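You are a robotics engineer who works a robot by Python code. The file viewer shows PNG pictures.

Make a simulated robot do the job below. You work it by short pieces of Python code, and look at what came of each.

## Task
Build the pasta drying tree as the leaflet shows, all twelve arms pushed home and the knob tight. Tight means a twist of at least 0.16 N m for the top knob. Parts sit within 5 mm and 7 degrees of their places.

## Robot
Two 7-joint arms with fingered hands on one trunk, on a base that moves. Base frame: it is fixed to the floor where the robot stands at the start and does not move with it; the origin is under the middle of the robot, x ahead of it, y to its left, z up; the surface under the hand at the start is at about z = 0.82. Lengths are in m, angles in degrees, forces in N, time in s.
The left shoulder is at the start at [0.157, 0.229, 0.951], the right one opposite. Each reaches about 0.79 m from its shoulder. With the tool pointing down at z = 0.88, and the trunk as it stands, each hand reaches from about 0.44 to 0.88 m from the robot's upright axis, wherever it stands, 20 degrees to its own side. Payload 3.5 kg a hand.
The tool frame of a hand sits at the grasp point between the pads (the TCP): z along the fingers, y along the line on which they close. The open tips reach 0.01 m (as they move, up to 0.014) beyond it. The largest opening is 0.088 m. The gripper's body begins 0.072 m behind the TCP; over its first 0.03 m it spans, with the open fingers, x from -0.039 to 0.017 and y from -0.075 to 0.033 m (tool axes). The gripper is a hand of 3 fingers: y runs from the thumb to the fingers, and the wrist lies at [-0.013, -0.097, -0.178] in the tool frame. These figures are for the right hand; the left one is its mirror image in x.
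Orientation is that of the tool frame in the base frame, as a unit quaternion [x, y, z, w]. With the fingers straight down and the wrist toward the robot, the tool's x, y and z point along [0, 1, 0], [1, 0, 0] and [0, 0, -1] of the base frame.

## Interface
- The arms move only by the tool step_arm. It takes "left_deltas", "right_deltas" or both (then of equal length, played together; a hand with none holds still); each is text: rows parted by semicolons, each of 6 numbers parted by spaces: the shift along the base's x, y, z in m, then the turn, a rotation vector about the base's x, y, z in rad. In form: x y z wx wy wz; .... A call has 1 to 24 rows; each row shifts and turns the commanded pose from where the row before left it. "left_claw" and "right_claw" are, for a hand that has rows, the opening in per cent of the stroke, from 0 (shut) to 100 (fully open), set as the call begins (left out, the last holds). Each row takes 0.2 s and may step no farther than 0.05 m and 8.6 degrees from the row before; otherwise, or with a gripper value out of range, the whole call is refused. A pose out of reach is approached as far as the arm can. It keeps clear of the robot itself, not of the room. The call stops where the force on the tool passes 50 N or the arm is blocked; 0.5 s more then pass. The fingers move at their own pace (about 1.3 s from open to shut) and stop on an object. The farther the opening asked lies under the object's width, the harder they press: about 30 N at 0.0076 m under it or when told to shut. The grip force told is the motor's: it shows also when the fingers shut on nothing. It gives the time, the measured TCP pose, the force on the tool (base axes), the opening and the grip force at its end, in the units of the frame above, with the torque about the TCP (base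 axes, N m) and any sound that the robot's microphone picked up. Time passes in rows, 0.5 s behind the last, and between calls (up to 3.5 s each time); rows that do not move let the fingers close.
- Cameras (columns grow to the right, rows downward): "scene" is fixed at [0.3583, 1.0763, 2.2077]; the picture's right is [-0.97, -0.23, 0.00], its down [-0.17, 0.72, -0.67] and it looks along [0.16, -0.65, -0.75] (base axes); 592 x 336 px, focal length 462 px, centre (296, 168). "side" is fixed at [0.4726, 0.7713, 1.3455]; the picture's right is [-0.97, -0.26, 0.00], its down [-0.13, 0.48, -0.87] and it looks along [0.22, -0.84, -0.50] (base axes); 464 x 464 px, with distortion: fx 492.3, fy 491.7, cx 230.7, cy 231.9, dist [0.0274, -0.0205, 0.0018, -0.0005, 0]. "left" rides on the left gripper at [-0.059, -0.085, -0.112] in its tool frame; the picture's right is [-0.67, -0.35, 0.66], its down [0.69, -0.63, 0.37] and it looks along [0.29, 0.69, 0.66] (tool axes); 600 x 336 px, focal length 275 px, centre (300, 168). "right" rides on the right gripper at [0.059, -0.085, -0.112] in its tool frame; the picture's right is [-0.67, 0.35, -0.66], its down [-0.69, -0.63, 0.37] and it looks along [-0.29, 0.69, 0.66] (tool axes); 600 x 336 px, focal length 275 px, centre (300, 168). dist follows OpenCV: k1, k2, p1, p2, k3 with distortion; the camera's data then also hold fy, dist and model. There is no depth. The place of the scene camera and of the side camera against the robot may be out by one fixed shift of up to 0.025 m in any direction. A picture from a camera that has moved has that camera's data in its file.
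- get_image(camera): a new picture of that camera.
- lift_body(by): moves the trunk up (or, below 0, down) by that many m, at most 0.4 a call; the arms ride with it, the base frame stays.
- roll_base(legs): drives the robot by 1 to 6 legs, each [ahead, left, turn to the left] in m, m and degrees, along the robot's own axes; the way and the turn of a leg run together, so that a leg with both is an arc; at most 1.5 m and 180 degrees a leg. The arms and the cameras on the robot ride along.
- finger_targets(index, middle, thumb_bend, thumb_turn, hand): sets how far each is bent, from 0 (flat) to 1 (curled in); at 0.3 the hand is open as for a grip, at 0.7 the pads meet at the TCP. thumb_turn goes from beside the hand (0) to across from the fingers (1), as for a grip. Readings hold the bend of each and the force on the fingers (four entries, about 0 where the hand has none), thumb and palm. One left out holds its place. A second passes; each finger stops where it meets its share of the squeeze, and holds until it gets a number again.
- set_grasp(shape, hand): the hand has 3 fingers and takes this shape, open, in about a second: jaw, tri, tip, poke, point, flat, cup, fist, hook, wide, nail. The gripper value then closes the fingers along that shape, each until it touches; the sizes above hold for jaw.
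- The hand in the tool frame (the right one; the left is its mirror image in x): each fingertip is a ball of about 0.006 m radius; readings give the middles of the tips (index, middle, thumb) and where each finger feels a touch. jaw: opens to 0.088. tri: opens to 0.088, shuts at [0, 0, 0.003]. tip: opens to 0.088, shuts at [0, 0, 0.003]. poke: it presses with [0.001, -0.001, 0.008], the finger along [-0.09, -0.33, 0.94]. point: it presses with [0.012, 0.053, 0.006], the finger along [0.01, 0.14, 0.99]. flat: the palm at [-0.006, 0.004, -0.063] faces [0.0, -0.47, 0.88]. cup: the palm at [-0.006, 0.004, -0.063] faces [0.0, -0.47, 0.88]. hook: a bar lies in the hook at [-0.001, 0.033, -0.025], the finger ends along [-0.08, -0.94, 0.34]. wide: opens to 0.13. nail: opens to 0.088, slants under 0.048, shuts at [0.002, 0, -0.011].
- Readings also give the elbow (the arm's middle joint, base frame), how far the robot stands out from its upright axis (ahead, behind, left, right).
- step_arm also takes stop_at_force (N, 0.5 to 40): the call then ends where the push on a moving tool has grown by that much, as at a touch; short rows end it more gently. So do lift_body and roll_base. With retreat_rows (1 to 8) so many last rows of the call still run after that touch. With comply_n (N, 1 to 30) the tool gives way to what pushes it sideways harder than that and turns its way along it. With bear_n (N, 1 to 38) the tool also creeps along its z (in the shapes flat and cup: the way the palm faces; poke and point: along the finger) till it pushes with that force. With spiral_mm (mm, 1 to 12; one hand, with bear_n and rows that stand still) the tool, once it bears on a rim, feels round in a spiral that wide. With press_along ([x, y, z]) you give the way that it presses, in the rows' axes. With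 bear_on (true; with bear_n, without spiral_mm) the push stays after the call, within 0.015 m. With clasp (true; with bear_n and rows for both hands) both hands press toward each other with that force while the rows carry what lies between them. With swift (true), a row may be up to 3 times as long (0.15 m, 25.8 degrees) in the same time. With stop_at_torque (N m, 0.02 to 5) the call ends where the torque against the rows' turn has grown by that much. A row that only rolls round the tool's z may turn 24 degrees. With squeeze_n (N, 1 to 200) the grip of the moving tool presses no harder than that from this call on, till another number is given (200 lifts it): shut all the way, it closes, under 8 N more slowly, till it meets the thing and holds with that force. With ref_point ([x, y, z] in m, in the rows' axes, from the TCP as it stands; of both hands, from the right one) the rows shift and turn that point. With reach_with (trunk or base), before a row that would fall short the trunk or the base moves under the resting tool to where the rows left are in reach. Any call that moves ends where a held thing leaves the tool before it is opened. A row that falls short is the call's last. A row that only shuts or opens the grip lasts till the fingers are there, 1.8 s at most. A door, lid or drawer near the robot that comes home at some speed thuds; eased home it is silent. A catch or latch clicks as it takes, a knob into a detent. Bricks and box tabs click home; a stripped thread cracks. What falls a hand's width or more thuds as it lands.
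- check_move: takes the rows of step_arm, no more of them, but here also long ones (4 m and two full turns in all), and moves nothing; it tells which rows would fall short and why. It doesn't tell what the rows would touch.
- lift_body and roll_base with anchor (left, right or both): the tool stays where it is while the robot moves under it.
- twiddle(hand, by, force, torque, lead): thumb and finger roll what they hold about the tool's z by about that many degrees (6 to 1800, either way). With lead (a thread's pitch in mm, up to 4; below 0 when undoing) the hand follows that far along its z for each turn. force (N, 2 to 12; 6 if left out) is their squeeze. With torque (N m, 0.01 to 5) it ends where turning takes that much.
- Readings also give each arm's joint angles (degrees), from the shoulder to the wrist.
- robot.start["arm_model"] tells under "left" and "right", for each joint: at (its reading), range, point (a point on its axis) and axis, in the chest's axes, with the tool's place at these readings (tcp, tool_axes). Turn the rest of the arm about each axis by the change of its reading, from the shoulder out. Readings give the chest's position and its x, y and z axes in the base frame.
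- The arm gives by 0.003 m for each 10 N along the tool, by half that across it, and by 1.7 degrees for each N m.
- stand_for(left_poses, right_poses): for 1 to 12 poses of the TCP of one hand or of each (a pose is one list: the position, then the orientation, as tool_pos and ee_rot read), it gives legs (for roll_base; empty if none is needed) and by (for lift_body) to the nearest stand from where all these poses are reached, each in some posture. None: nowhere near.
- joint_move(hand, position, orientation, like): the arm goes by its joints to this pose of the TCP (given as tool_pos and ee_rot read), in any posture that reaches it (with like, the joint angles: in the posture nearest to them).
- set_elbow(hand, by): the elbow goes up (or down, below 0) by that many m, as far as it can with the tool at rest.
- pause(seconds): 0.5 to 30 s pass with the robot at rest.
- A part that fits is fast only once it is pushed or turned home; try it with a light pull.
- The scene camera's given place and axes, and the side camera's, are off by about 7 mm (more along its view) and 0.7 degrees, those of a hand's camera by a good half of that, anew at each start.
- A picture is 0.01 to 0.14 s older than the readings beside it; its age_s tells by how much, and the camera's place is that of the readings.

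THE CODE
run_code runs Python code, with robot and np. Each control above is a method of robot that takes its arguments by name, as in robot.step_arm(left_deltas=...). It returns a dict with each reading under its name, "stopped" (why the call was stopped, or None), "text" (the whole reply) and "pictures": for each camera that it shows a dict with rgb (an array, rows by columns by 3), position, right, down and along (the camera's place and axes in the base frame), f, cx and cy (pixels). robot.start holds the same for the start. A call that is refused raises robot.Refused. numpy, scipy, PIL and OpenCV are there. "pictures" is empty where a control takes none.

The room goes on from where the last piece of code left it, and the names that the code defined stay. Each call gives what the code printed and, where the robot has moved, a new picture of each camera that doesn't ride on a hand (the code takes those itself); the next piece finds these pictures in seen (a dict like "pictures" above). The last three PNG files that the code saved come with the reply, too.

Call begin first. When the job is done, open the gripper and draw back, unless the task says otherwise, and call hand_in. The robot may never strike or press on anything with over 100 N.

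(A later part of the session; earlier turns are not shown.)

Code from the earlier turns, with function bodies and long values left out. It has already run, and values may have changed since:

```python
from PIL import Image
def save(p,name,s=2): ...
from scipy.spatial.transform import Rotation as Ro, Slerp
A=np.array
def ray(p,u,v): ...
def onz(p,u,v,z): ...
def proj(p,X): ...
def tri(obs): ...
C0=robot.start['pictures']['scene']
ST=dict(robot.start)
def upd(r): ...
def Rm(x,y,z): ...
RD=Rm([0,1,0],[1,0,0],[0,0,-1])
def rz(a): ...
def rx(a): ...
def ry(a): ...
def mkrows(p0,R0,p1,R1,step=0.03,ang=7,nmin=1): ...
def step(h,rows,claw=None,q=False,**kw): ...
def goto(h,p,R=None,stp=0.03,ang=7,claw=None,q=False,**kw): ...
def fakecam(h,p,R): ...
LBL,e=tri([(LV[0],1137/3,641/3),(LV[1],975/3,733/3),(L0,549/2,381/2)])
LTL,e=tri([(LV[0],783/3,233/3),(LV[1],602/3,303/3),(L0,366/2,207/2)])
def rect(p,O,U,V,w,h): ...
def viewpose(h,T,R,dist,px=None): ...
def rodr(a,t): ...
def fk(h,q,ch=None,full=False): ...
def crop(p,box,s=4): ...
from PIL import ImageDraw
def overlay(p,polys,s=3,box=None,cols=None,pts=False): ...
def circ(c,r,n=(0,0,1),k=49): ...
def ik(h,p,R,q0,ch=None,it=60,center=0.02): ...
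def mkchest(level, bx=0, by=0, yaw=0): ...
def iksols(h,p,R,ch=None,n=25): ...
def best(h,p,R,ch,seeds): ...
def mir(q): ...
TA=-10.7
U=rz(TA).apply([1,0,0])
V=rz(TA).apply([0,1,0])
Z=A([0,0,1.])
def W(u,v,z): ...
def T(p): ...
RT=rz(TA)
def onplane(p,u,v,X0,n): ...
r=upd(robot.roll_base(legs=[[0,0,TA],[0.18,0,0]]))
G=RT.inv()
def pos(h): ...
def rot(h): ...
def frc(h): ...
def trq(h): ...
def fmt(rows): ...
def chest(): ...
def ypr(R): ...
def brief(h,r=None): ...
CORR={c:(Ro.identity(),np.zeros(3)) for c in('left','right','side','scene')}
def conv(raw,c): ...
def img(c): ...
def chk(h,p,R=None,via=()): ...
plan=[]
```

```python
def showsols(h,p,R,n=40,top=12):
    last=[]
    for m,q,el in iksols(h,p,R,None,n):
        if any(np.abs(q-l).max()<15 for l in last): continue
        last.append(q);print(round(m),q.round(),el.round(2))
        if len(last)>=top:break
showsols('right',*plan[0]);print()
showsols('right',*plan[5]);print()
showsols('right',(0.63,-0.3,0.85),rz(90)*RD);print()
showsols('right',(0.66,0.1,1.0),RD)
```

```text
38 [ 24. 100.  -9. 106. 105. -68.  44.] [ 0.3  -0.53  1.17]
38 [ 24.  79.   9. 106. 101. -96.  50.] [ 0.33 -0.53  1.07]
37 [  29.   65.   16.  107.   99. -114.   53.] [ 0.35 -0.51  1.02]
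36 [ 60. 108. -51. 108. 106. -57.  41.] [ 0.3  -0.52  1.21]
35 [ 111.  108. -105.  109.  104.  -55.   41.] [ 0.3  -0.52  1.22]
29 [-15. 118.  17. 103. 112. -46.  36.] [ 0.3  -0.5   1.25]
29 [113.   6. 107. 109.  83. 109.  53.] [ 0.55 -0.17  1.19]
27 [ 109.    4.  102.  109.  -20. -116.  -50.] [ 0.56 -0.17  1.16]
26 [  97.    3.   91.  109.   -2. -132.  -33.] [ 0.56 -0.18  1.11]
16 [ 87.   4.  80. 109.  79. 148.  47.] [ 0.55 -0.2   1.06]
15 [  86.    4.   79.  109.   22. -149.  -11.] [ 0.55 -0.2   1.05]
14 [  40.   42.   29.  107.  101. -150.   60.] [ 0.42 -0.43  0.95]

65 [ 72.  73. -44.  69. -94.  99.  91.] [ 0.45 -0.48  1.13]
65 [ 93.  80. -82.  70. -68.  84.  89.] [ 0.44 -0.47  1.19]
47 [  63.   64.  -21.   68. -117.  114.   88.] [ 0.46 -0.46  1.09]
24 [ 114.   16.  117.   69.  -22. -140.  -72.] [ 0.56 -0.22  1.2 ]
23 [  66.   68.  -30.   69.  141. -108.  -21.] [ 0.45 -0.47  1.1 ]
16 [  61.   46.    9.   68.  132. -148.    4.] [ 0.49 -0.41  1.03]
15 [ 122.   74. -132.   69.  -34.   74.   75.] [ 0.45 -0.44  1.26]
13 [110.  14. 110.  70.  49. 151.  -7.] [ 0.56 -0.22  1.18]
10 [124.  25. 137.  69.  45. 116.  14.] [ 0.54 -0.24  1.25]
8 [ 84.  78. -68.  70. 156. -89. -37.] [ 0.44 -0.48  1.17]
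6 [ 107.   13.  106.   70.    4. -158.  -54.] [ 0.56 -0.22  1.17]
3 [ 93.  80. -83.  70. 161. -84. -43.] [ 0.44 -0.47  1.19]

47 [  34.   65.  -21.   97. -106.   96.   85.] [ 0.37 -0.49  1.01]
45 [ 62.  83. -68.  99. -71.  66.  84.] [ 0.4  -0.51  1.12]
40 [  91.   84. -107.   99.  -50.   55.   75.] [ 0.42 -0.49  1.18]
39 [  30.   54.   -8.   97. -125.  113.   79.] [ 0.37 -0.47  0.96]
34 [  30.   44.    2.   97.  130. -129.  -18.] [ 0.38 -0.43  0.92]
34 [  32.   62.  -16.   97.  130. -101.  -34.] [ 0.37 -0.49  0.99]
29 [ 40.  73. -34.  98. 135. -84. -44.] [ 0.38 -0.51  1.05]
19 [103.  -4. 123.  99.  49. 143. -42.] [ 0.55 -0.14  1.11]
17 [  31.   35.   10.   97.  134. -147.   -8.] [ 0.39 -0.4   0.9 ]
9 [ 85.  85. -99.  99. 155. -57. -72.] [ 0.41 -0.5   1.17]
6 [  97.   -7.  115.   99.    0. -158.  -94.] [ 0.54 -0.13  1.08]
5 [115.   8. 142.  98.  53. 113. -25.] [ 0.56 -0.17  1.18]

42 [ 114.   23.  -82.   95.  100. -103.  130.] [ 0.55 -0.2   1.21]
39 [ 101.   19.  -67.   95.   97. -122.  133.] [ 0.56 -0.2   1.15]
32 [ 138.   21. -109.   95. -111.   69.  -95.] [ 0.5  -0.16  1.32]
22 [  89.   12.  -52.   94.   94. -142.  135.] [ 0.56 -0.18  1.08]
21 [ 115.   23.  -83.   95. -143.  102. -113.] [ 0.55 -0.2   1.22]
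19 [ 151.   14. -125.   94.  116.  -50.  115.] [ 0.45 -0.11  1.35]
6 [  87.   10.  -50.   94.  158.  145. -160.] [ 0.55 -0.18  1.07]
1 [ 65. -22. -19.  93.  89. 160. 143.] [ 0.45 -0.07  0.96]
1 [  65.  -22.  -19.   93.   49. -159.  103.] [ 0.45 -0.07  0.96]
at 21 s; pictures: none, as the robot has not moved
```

```python
def jmove(h,p,R,like=None):
    kw={} if like is None else dict(like=[float(a) for a in like])
    r=upd(robot.joint_move(hand=h,position=list(map(float,RT.apply(p))),orientation=list(map(float,(RT*R).as_quat())),**kw));brief(h,r);return r
jmove('right',*plan[0],like=[40,85,-15,106,103,-85,48])
PR=[]
def snap(h,lst):
    robot.pause(seconds=0.5);upd(robot.pause(seconds=0.5));p=img(h);lst.append(p);return p
for p,R in plan:
    c=chk('right',p,R)
    if 'every row' in c:
        goto('right',p,R);snap('right',PR)
    else: print('skip',p,c)
def sheet(pics,name,cols=2,s=1.5):
    ims=[(p if isinstance(p,Image.Image) else Image.fromarray(p['rgb'] if isinstance(p,dict) else p)) for p in pics]
    ims=[i.resize((int(i.width*s),int(i.height*s)),Image.LANCZOS) for i in ims]
    w=max(i.width for i in ims);hh=max(i.height for i in ims);n=len(ims)
    S=Image.new('RGB',(w*min(cols,n),hh*((n+cols-1)//cols)))
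    for k,i in enumerate(ims):
        ImageDraw.Draw(i).text((4,4),str(k),fill='yellow');S.paste(i,(w*(k%cols),hh*(k//cols)))
    S.save(name)
sheet(PR[:6],'a.png');sheet(PR[6:],'b.png')
```

```text
right t=22 pos [ 0.673  -0.4413  1.0083] ypr [-0.2 -0.1  0.1] F [-0.4 -0.2  0.6] T [ 0.01 -0.01  0.01] open 0.0877 grip 0.1 q [19, 98, -1, 107, 104, -70, 45]
right t=23 pos [ 0.677  -0.4421  1.0106] ypr [0.2 0.  0. ] F [-0.  -0.4  0.4] T [ 0.   -0.01  0.02] open 0.0877 grip 0.1 q [20, 97, -2, 106, 104, -71, 44]
right t=25 pos [ 0.6413 -0.3756  1.0085] ypr [-35.1   0.1   0.1] F [-0.8 -0.5 -0.5] T [ 0.01  0.   -0.02] open 0.0877 grip 0.0 q [48, 93, -25, 126, 100, -109, 117]
right t=28 pos [ 0.7762 -0.3682  1.0034] ypr [-20.    0.3  -0.1] F [ 0.  -0.1  0.2] T [ 0.   -0.01  0.01] open 0.0877 grip 0.1 q [61, 69, -29, 96, 87, -105, 84]
right t=30 pos [ 0.8104 -0.425   1.0075] ypr [20.2 -0.1 -0.2] F [-0.8 -0.1 -0.2] T [ 0.01  0.01 -0.01] open 0.0877 grip 0.0 q [60, 64, -16, 68, 102, -94, 14]
right t=33 pos [ 0.6543 -0.4303  0.9977] ypr [35.   5.1  0. ] F [ 0.4 -0.2 -0.3] T [ 0.    0.03 -0.02] open 0.0877 grip 0.1 q [25, 83, 4, 98, 125, -94, 10]
right t=36 pos [ 0.7476 -0.3585  1.009 ] ypr [70.1  0.1  0.2] F [-0.3  0.4 -0.1] T [-0.01 -0.    0.  ] open 0.0877 grip 0.1 q [61, 63, -16, 70, 137, -117, -13]
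right t=39 pos [ 0.7874 -0.266   1.0088] ypr [60.2 -0.2  0.1] F [-0.2 -0.2 -0.4] T [ 0.    0.   -0.02] open 0.0877 grip 0.1 q [67, 54, -22, 74, 121, -105, -1]
right t=41 pos [ 0.7572 -0.2588  1.0084] ypr [24.9  0.  -0.3] F [-0.2  0.6 -1.3] T [-0.02  0.01  0.04] open 0.0877 grip 0.1 q [60, 63, -25, 100, 99, -94, 43]
right t=44 pos [ 0.721  -0.2167  1.0095] ypr [-10.5  -0.    0.4] F [-0.1  0.4  0.7] T [-0.01  0.02  0.02] open 0.0877 grip 0.0 q [72, 64, -42, 115, 94, -115, 107]
skip [ 0.5787 -0.2235  0.9712] right hand would fall short: row 2 (row 2: joint 4 at its end (1 is at the shoulder); short by 0.033 m and 6.0 degrees; the last pose is in reach with the trunk moved by 0.1 m; with reach_with the robot looks for a place from which the rows are in reach)
right t=47 pos [0.7387 0.0316 1.0756] ypr [-10.3 -14.6   9.9] F [-0.2 -0.1 -0.9] T [-0.03  0.    0.01] open 0.0877 grip 0.1 q [96, 30, -56, 100, 83, -125, 134]
right t=50 pos [0.7961 0.017  1.1052] ypr [ 25.3 -10.3   0.2] F [ 0.7  0.  -0.1] T [ 0.02  0.   -0.01] open 0.0877 grip 0.1 q [94, 32, -45, 84, 83, -96, 68]
right t=53 pos [ 0.8089 -0.0322  1.0276] ypr [10.1  0.1 30.1] F [-0.3 -0.5 -0.1] T [ 0.   -0.01 -0.03] open 0.0877 grip 0.0 q [76, 37, -36, 84, 88, -82, 74]
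at 54 s; pictures: scene, side, a.png, b.png
```

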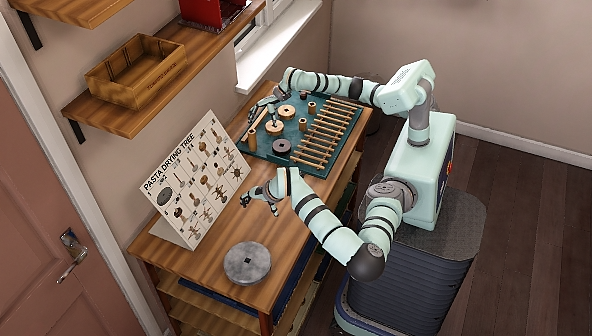

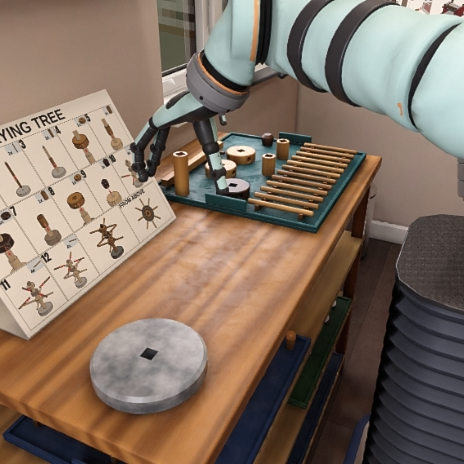

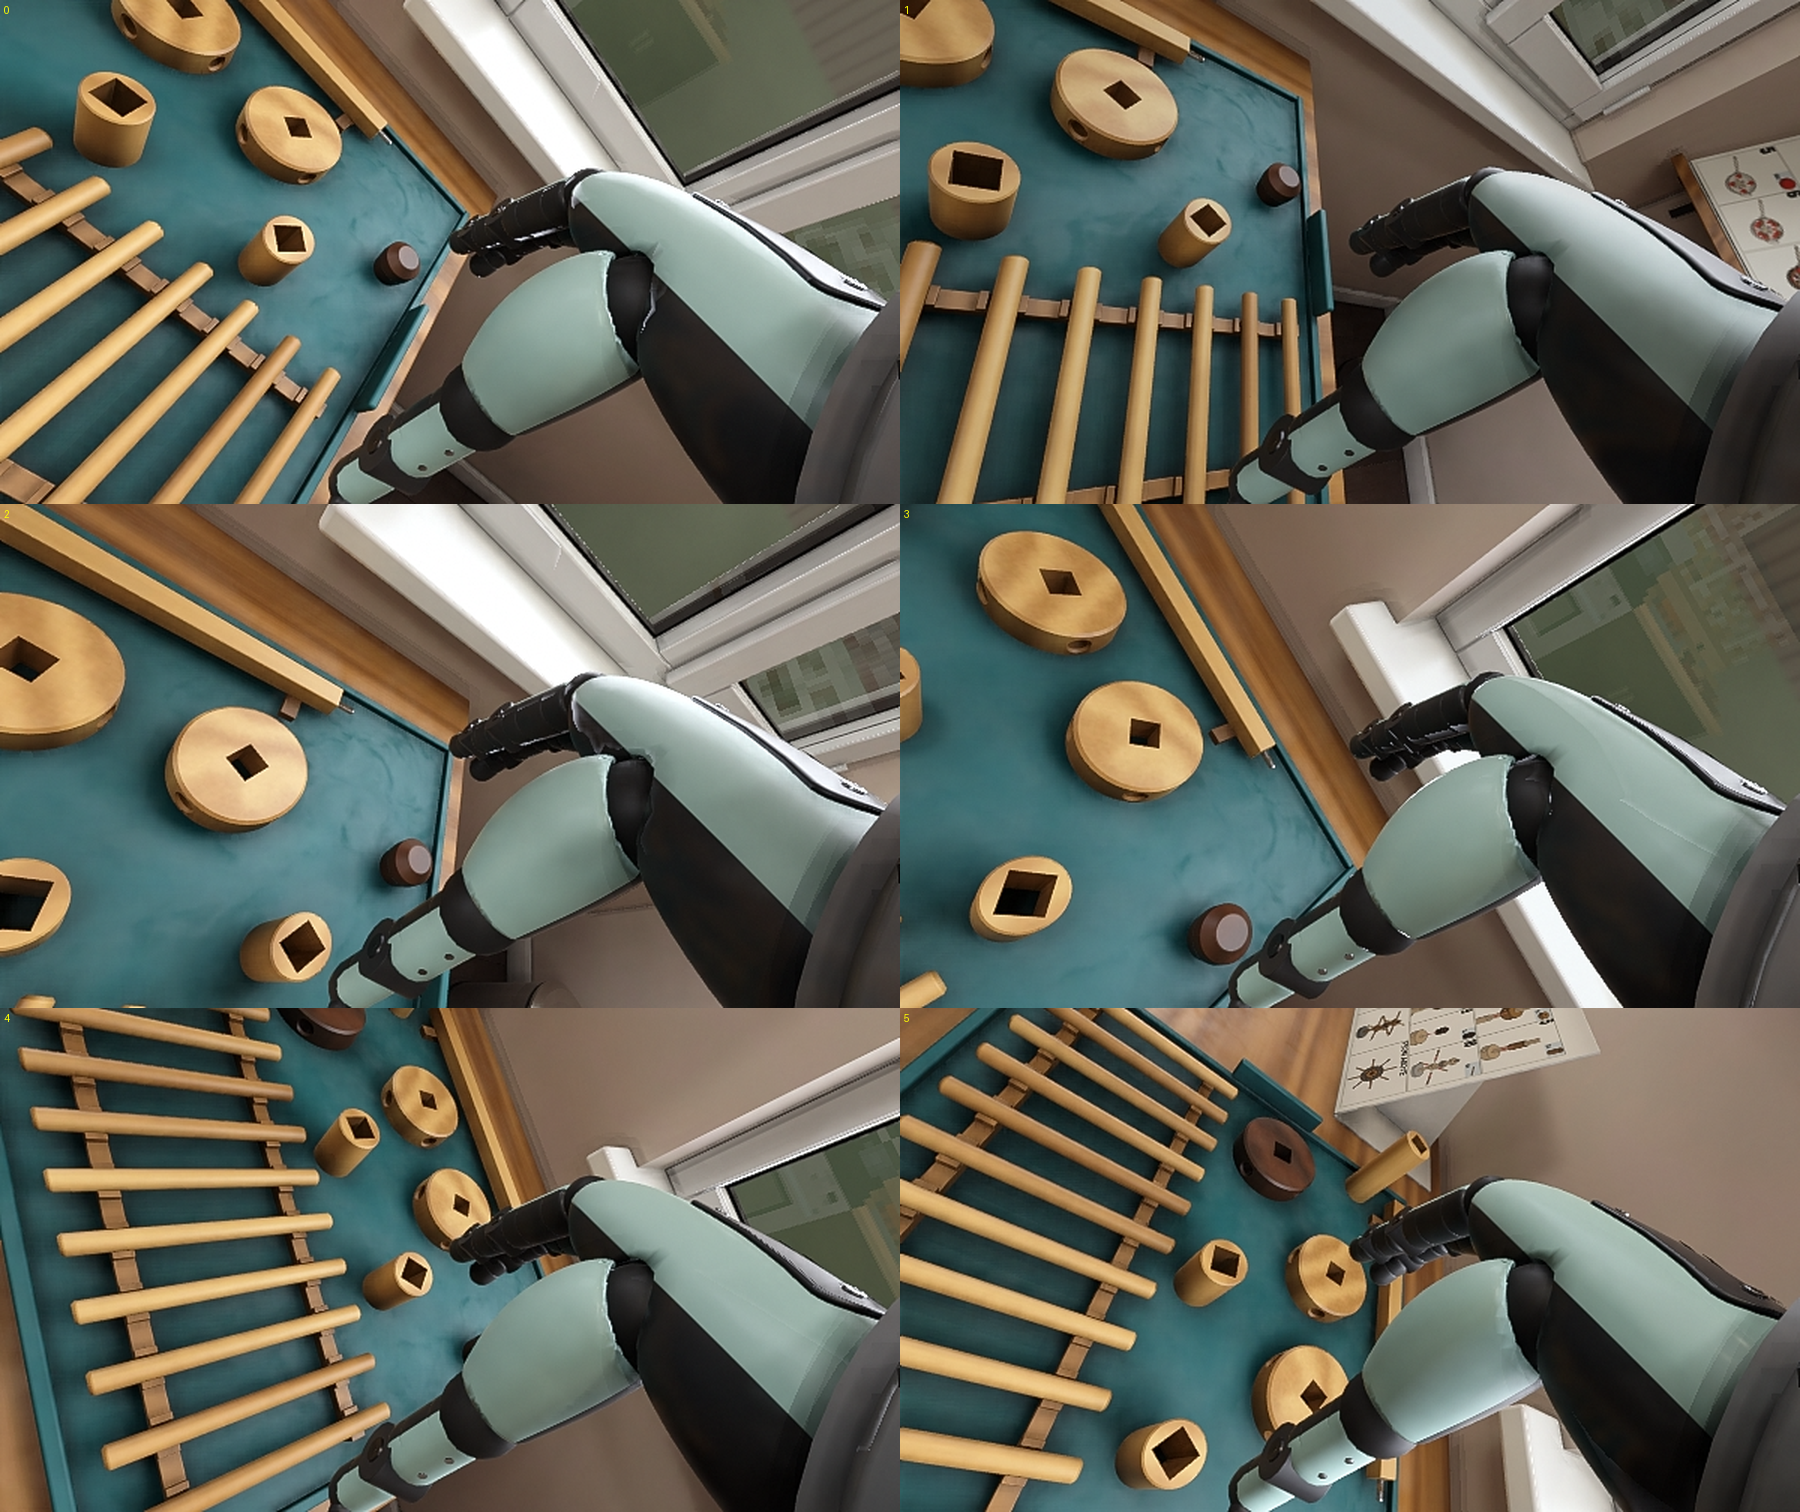

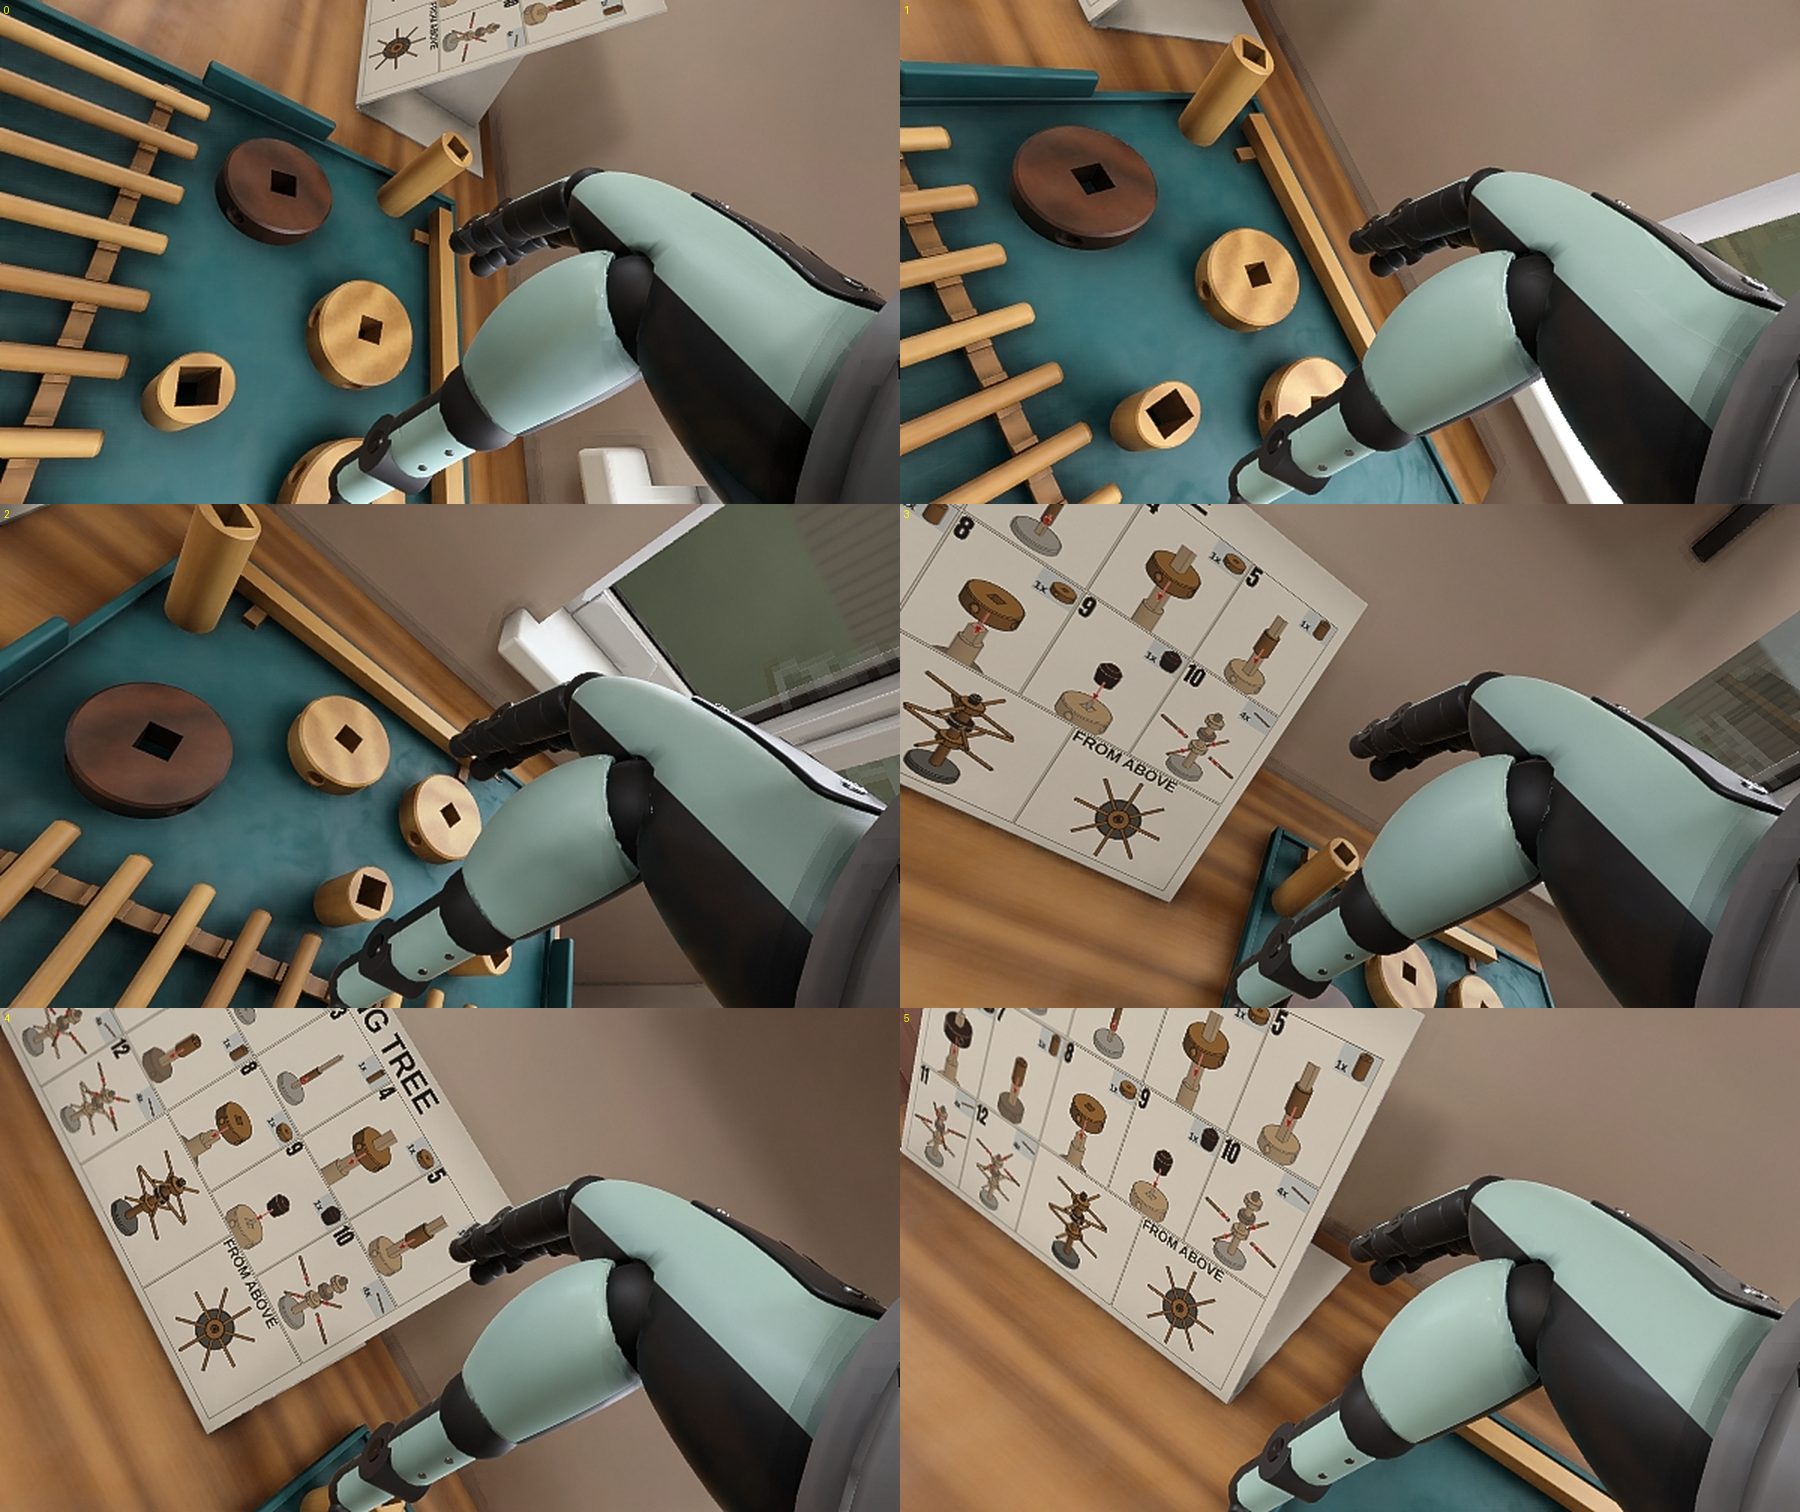

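```python
goto('right',(0.68,-0.2,1.1),RD);goto('right',(0.62,-0.45,1.08),RD)
planL=[]
for Tg,yaw,tx,ty,d in [((0.65,0.43,0.845),0,0,0,0.30),((0.65,0.43,0.845),-40,0,0,0.30),((0.67,0.43,0.845),-70,0,0,0.30),((0.88,0.3,0.93),-25,0,-10,0.36),((0.88,0.3,0.93),10,-10,-15,0.36),((0.88,0.22,0.9),-10,-30,0,0.36),((0.88,0.12,0.9),20,0,0,0.36),
   ((0.8,-0.12,0.84),-25,0,0,0.33),((0.76,-0.12,0.84),-60,0,0,0.33),((0.82,-0.15,0.84),-40,-20,0,0.36),((0.7,-0.12,0.84),-70,-10,0,0.33)]:
    R=rz(yaw)*ry(ty)*rx(tx)*RD; p=viewpose('left',Tg,R,d)
    print(p,yaw,chk('left',p,R,planL[-1:])); planL.append((p,R))
showsols('left',*planL[0])
```

```text
right t=56 pos [ 0.6802 -0.2031  1.1001] ypr [-0.3  0.   0. ] F [-0.3  0.7 -0.2] T [-0.03  0.03  0.  ] open 0.0877 grip 0.1 q [86, 72, -43, 118, 112, -115, 101]
right t=58 pos [ 0.6194 -0.4491  1.0788] ypr [ 0.3 -0.2  0.3] F [-0.8  0.6 -0.4] T [ 0.01 -0.01 -0.01] open 0.0877 grip 0.1 q [49, 127, -39, 113, 126, -53, 29]
[0.5802 0.5116 0.99  ] 0 every row is in reach
[0.649  0.5374 0.99  ] -40 every row is in reach
[0.7228 0.5235 0.99  ] -70 every row is in reach
[0.7954 0.4341 1.1057] -25 every row is in reach
[0.718  0.3918 1.0761] 10 every row is in reach
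[0.8106 0.4073 1.027 ] -10 every row is in reach
[0.7559 0.1661 1.0961] 20 every row is in reach
[ 0.758  -0.0081  1.0106] -25 every row is in reach
[ 0.7898 -0.0042  1.0106] -60 every row is in reach
[0.8377 0.028  0.995 ] -40 every row is in reach
[ 0.7761 -0.0015  0.9934] -70 every row is in reach
33 [-21.  80.  44. 111. 106. -82.  33.] [0.21 0.54 1.09]
32 [   1.   65.   41.  112.  106. -109.   40.] [0.25 0.52 1.  ]
30 [119.  24. 114. 114.  75. 108.  31.] [0.55 0.25 1.24]
29 [ 103.   19.  103.  115.  -10. -133.  -58.] [0.57 0.25 1.15]
28 [  16.   52.   44.  113.  110. -136.   48.] [0.3  0.49 0.95]
27 [101.  18. 101. 115.  71. 137.  23.] [0.57 0.25 1.14]
22 [134.  34. 125. 114.  76.  82.  37.] [0.51 0.28 1.32]
22 [-44.  89.  55. 110. 108. -65.  28.] [0.2  0.54 1.16]
19 [ 68. 128. -76. 115. 120. -38.  12.] [0.21 0.5  1.26]
16 [   3.   63.   42.  112. -148.  113.  147.] [0.26 0.52 0.99]
15 [  94.   17.   96.  115.    9. -149.  -40.] [0.57 0.26 1.11]
13 [ 139.  134. -127.  114.  105.  -68.   26.] [0.2  0.53 1.14]
at 58 s; pictures: scene, side
```

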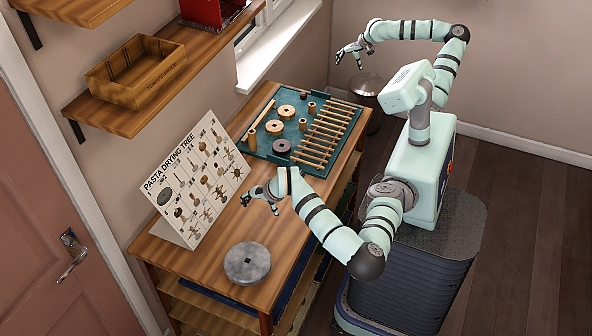

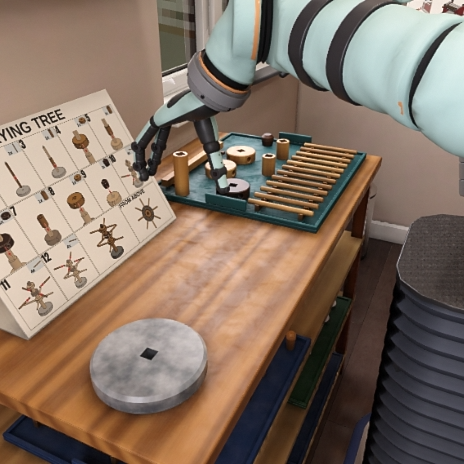

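```python
PL=[]
for p,R in planL:
    c=chk('left',p,R)
    if 'every row' in c:
        goto('left',p,R);snap('left',PL)
    else: print('skip',p,c)
goto('left',(0.7,0.1,1.08),rz(-30)*RD);goto('left',(0.6,0.38,1.1),RD)
sheet(PL[:6],'a.png');sheet(PL[6:],'b.png')
```

```text
left t=60 pos [0.5786 0.5112 0.9912] ypr [0.2 0.2 0.3] F [ 0.7  0.2 -0.9] T [-0.01  0.02 -0.01] open 0.0878 grip 0.1 q [79, 128, -84, 115, 116, -42, 15]
left t=63 pos [0.6517 0.5386 0.9893] ypr [-40.4  -0.1  -0. ] F [ 0.1  0.  -0.5] T [ 0.02 -0.01 -0.01] open 0.0878 grip 0.0 q [87, 106, -92, 77, 163, -70, -45]
left t=66 pos [0.7207 0.5246 0.9904] ypr [-70.    0.   -0.3] F [ 0.3 -0.4  0. ] T [-0.01 -0.   -0.03] open 0.0878 grip 0.0 q [77, 75, -56, 34, 165, -119, -49]
left t=69 pos [0.7981 0.4336 1.1056] ypr [-24.9  -9.9  -0.1] F [ 1.4 -0.2 -0.9] T [-0.03  0.03 -0.01] open 0.0878 grip 0.1 q [78, 84, -47, 69, 128, -74, 0]
left t=72 pos [0.717  0.3915 1.0781] ypr [ 10.1 -14.7  -9.9] F [ 0.2 -0.5  0.4] T [-0.04  0.    0.01] open 0.0878 grip 0.0 q [69, 107, -52, 114, 89, -51, 68]
left t=74 pos [0.8108 0.4087 1.0268] ypr [-10.3   0.1 -30.2] F [-0.1 -0.1  1. ] T [ 0.02  0.   -0.01] open 0.0878 grip 0.1 q [74, 74, -49, 54, 143, -80, 14]
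left t=78 pos [0.7555 0.1635 1.0967] ypr [20.  -0.3  0.4] F [-0.7 -0.3  0.4] T [ 0.03 -0.   -0.01] open 0.0878 grip 0.1 q [113, 61, -78, 99, 109, -107, 116]
left t=81 pos [ 0.7557 -0.008   1.0081] ypr [-24.9   0.2  -0. ] F [-0.3 -0.7 -0.5] T [-0.01 -0.   -0.02] open 0.0878 grip 0.1 q [99, 41, -69, 92, 91, -82, 75]
left t=84 pos [ 0.7928 -0.0042  1.0109] ypr [-60.   -0.1  -0.4] F [-0.2 -0.7 -0.4] T [-0.03 -0.02 -0.02] open 0.0878 grip 0.0 q [92, 36, -57, 72, 110, -78, 15]
left t=86 pos [0.8361 0.0287 0.9958] ypr [-40.1   0.3 -19.8] F [ 0.9 -0.9 -0.1] T [-0.02  0.03  0.05] open 0.0878 grip 0.0 q [89, 34, -54, 55, 117, -75, 22]
left t=89 pos [ 0.7755 -0.0031  0.994 ] ypr [-69.9  -0.4 -10.2] F [-1.   0.1  0.3] T [-0.03  0.   -0.05] open 0.0878 grip 0.0 q [88, 32, -51, 62, 124, -86, 2]
left t=91 pos [0.7013 0.102  1.0812] ypr [-29.8  -0.2   0.1] F [ 0.  -0.2 -0.5] T [-0.02  0.03  0.02] open 0.0878 grip 0.1 q [97, 64, -60, 110, 106, -86, 67]
left t=94 pos [0.5995 0.3796 1.1002] ypr [-0.3  0.2  0.1] F [-0.4  0.2 -0.7] T [-0.01  0.01 -0.01] open 0.0878 grip 0.0 q [89, 120, -61, 126, 119, -75, 55]
at 94 s; pictures: scene, side, a.png, b.png
```

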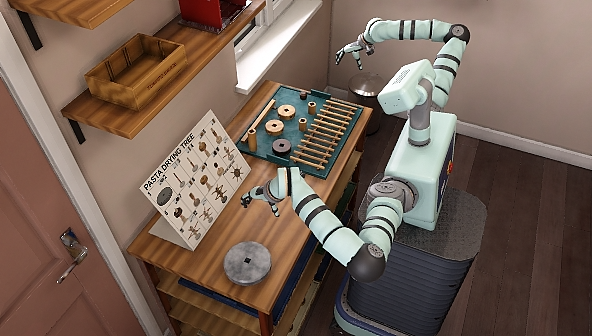

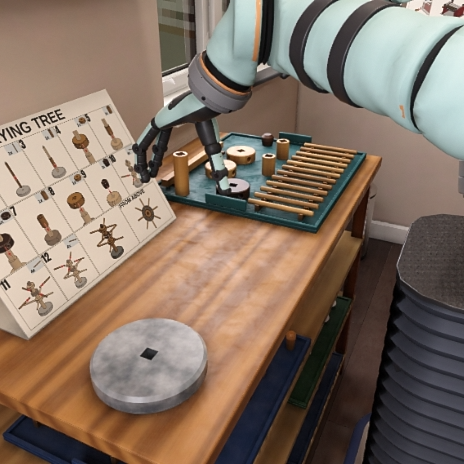

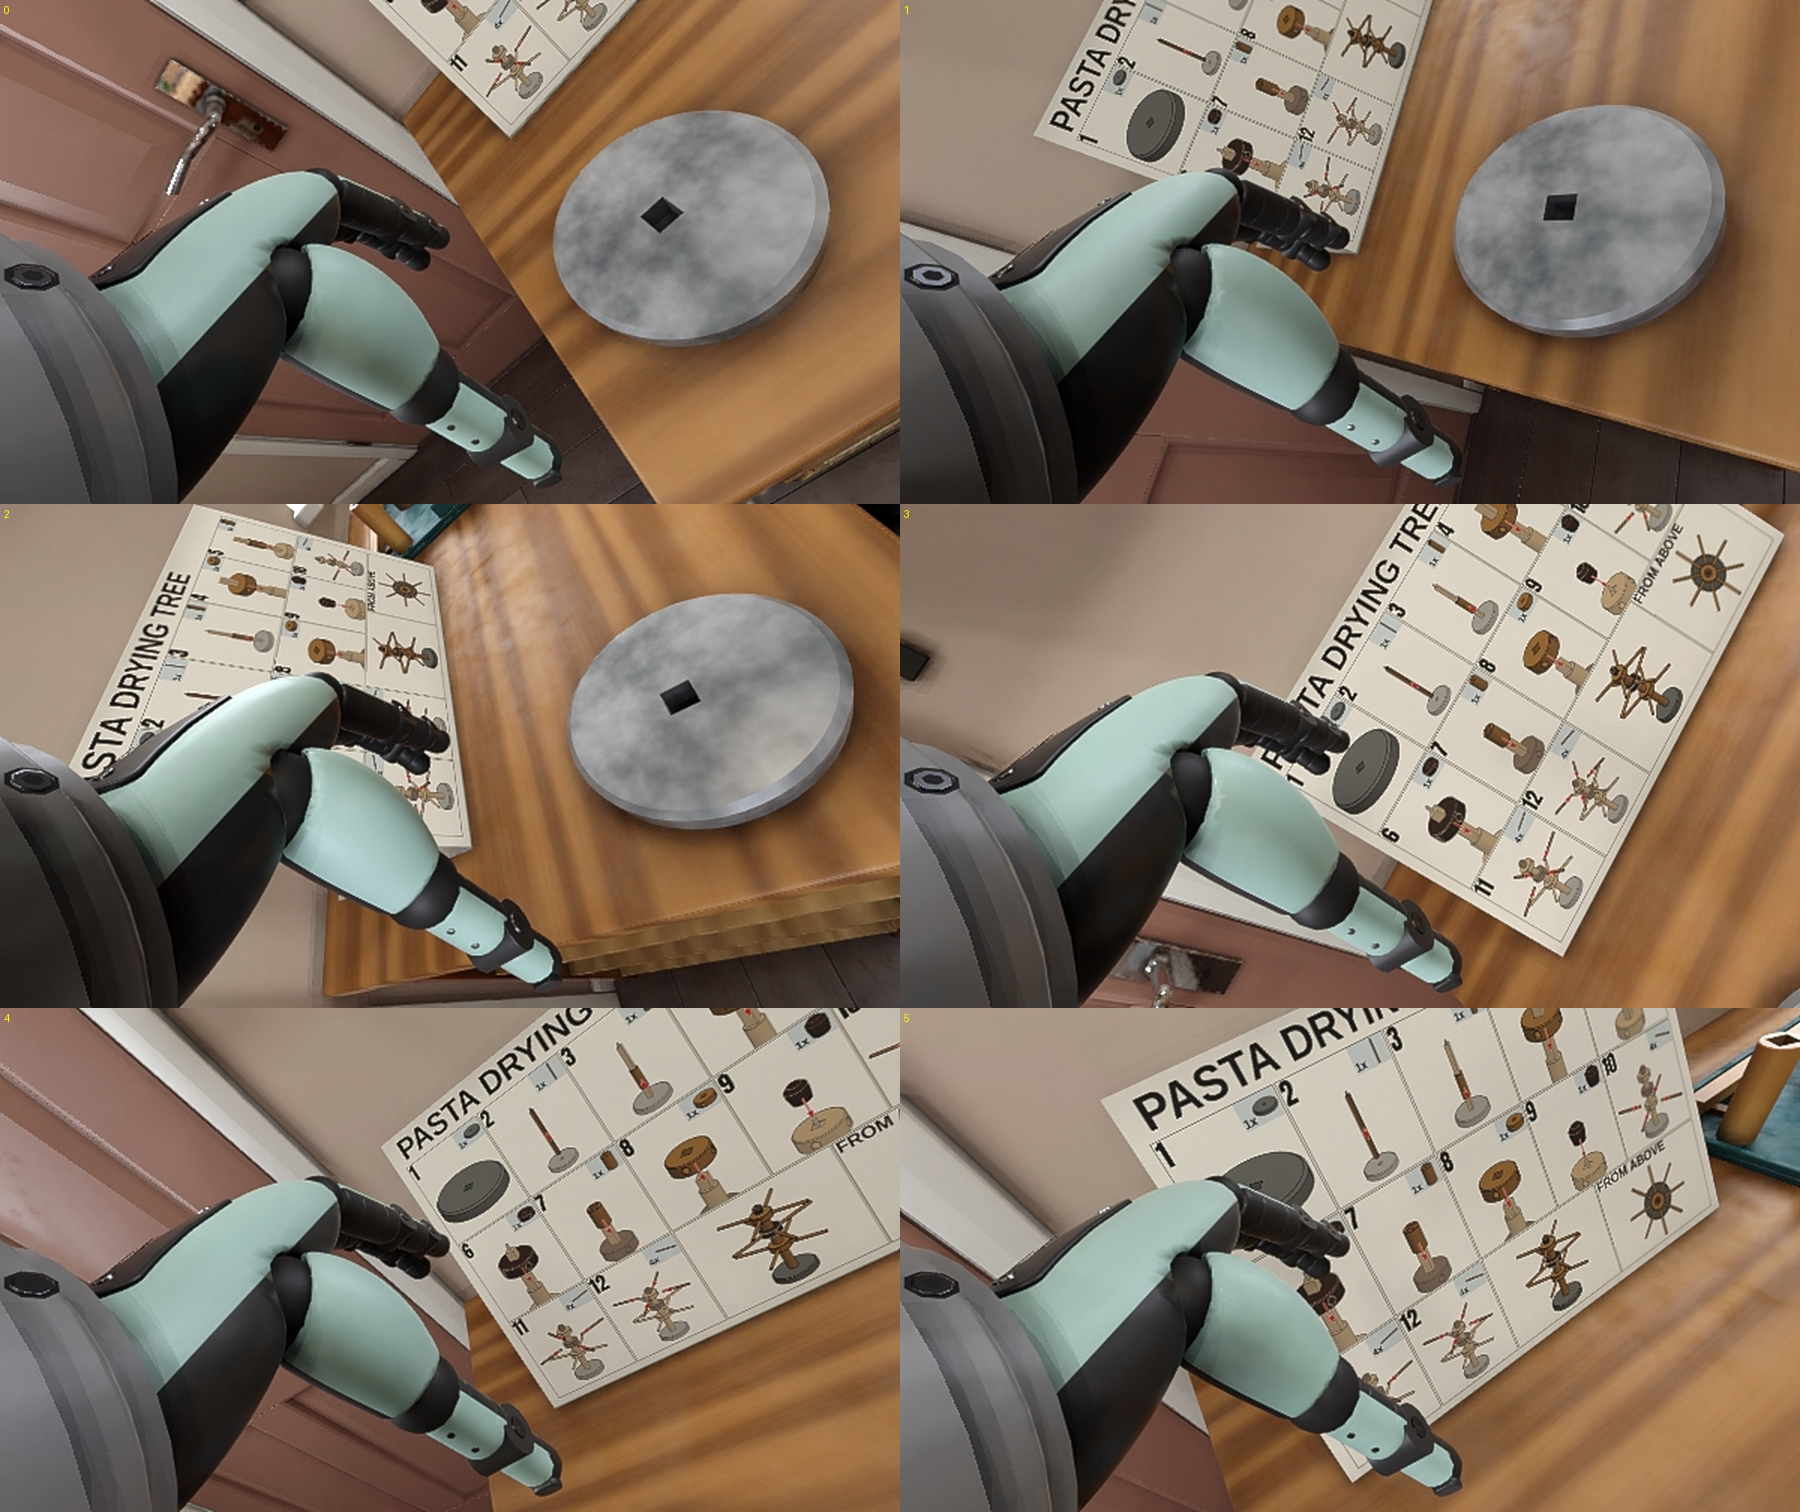

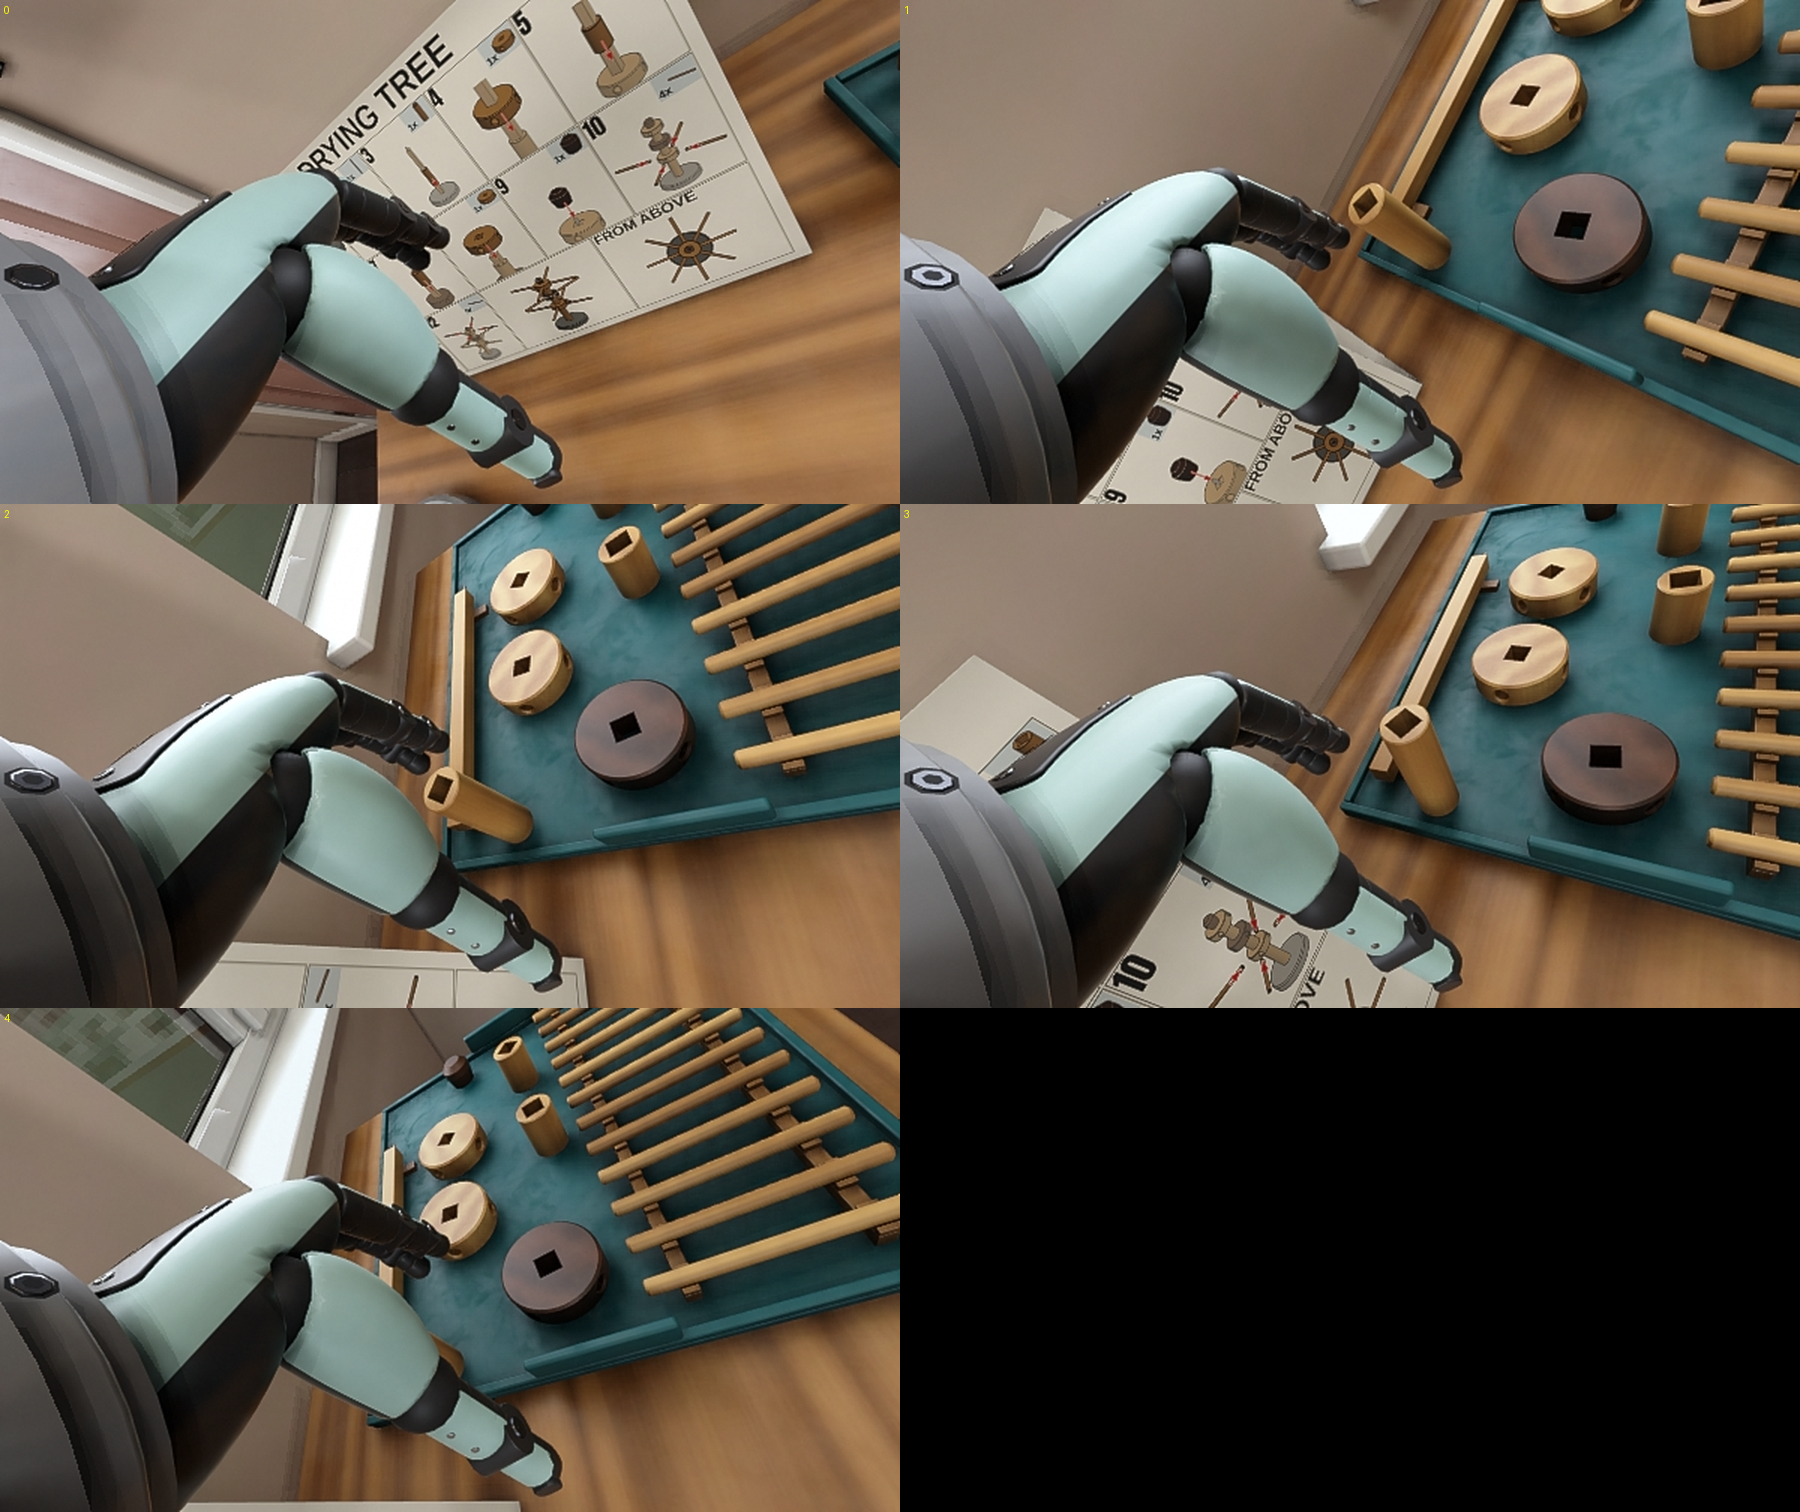

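```python
from scipy.optimize import least_squares
from scipy.ndimage import map_coordinates, gaussian_filter
def tl(lst,i,x,y): return (lst[i],(x%900)/1.5,(y%504)/1.5)
OBS={'hubB':[tl(PR,0,298,127),tl(PR,1,1122,94),tl(PR,2,248,762),tl(PR,3,1145,734),tl(PR,4,462,1205),tl(PR,8,451,815),tl(PL,8,520,580),tl(PL,9,1551,571),tl(PL,10,446,1139)],
'hubA':[tl(PR,3,1059,582),tl(PR,4,429,1101),tl(PR,5,1335,1273),tl(PR,6,371,328),tl(PR,7,1257,274),tl(PR,8,348,738),tl(PL,7,1525,96),tl(PL,8,522,667),tl(PL,9,1518,653),tl(PL,10,450,1213)],
'hubD':[tl(PR,5,1283,1152),tl(PR,6,284,183),tl(PR,7,1093,179),tl(PR,8,159,742),tl(PL,7,1573,225),tl(PL,8,625,727),tl(PL,9,1605,756),tl(PL,10,548,1263)],
'sp1':[tl(PR,0,119,96),tl(PR,1,978,171),tl(PR,3,1024,894),tl(PR,4,360,1128),tl(PR,5,1226,1262),tl(PR,6,199,386),tl(PR,7,1171,412),tl(PR,8,372,891),tl(PL,8,619,541),tl(PL,9,1686,579),tl(PL,10,535,1105)],
'sp2':[tl(PR,0,290,238),tl(PR,1,1208,218),tl(PR,2,303,943),tl(PR,4,416,1272),tl(PR,5,1176,1448),tl(PL,10,509,1048)],
'spL':[tl(PR,5,1418,1142),tl(PR,6,457,148),tl(PR,7,1252,54),tl(PR,9,1345,853),tl(PL,7,1366,203),tl(PL,8,440,790),tl(PL,9,1406,722)],
'base':[tl(PL,0,662,214),tl(PL,1,1560,207),tl(PL,2,680,696)]}
def cam2(p,c6):
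    M=np.stack([p['right'],p['down'],p['along']],1);o=p['position']+M@c6[3:];M=M@Ro.from_rotvec(c6[:3]).as_matrix()
    q=dict(p);q.update(position=o,right=M[:,0],down=M[:,1],along=M[:,2]);return q
names=list(OBS);X0={n:tri(OBS[n])[0] for n in names}
def res(x):
    c={'left':x[:6],'right':x[6:12]};out=[x[:3]/0.01*0.3,x[3:6]/0.005*0.3,x[6:9]/0.01*0.3,x[9:12]/0.005*0.3]
    for i,n in enumerate(names):
        for p,u,v in OBS[n]: out.append(proj(cam2(p,c[p['cam']]),x[12+3*i:15+3*i])[0]-[u,v])
    return np.concatenate(out)
x0=np.r_[np.zeros(12),np.concatenate([X0[n] for n in names])]
print('before',res(x0)[12:].std());s=least_squares(res,x0,x_scale=0.01);print('after',s.fun[12:].std(),np.abs(s.fun[12:]).max());print(s.x[:12].reshape(2,6))
for i,n in enumerate(names): print(n,X0[n],s.x[12+3*i:15+3*i])
xc=s.x
# top-down rectified views of each hole
ims=[]
for i,n in enumerate(names):
    X=xc[12+3*i:15+3*i];p=OBS[n][1][0];p=cam2(p,xc[:6] if p['cam']=='left' else xc[6:12])
    ims.append(rect(p,X+[0.05,0.05,0],A([0,-0.1,0]),A([-0.1,0,0]),400,400))
sheet(ims,'a.png',4,1)
```

```text
before 15.836271068319602
after 13.09574787029029 92.37581315652096
[[-0.019  -0.0442  0.0211  0.0133 -0.0037  0.0096]
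 [-0.2716 -0.0709 -0.0684  0.0312 -0.0961  0.0095]]
hubB [ 0.8485 -0.3258  0.8544] [ 0.8596 -0.3331  0.8406]
hubA [ 0.8529 -0.214   0.853 ] [ 0.8655 -0.2176  0.8402]
hubD [ 0.772  -0.1173  0.8538] [ 0.7816 -0.1138  0.8491]
sp1 [ 0.7443 -0.2823  0.8735] [ 0.7627 -0.2835  0.8486]
sp2 [ 0.7506 -0.3848  0.8759] [ 0.7595 -0.3854  0.8804]
spL [ 0.8815 -0.072   0.9271] [ 0.886  -0.0762  0.9222]
base [0.6447 0.42   0.8494] [0.6503 0.424  0.8453]
at 94 s; pictures: a.png
```

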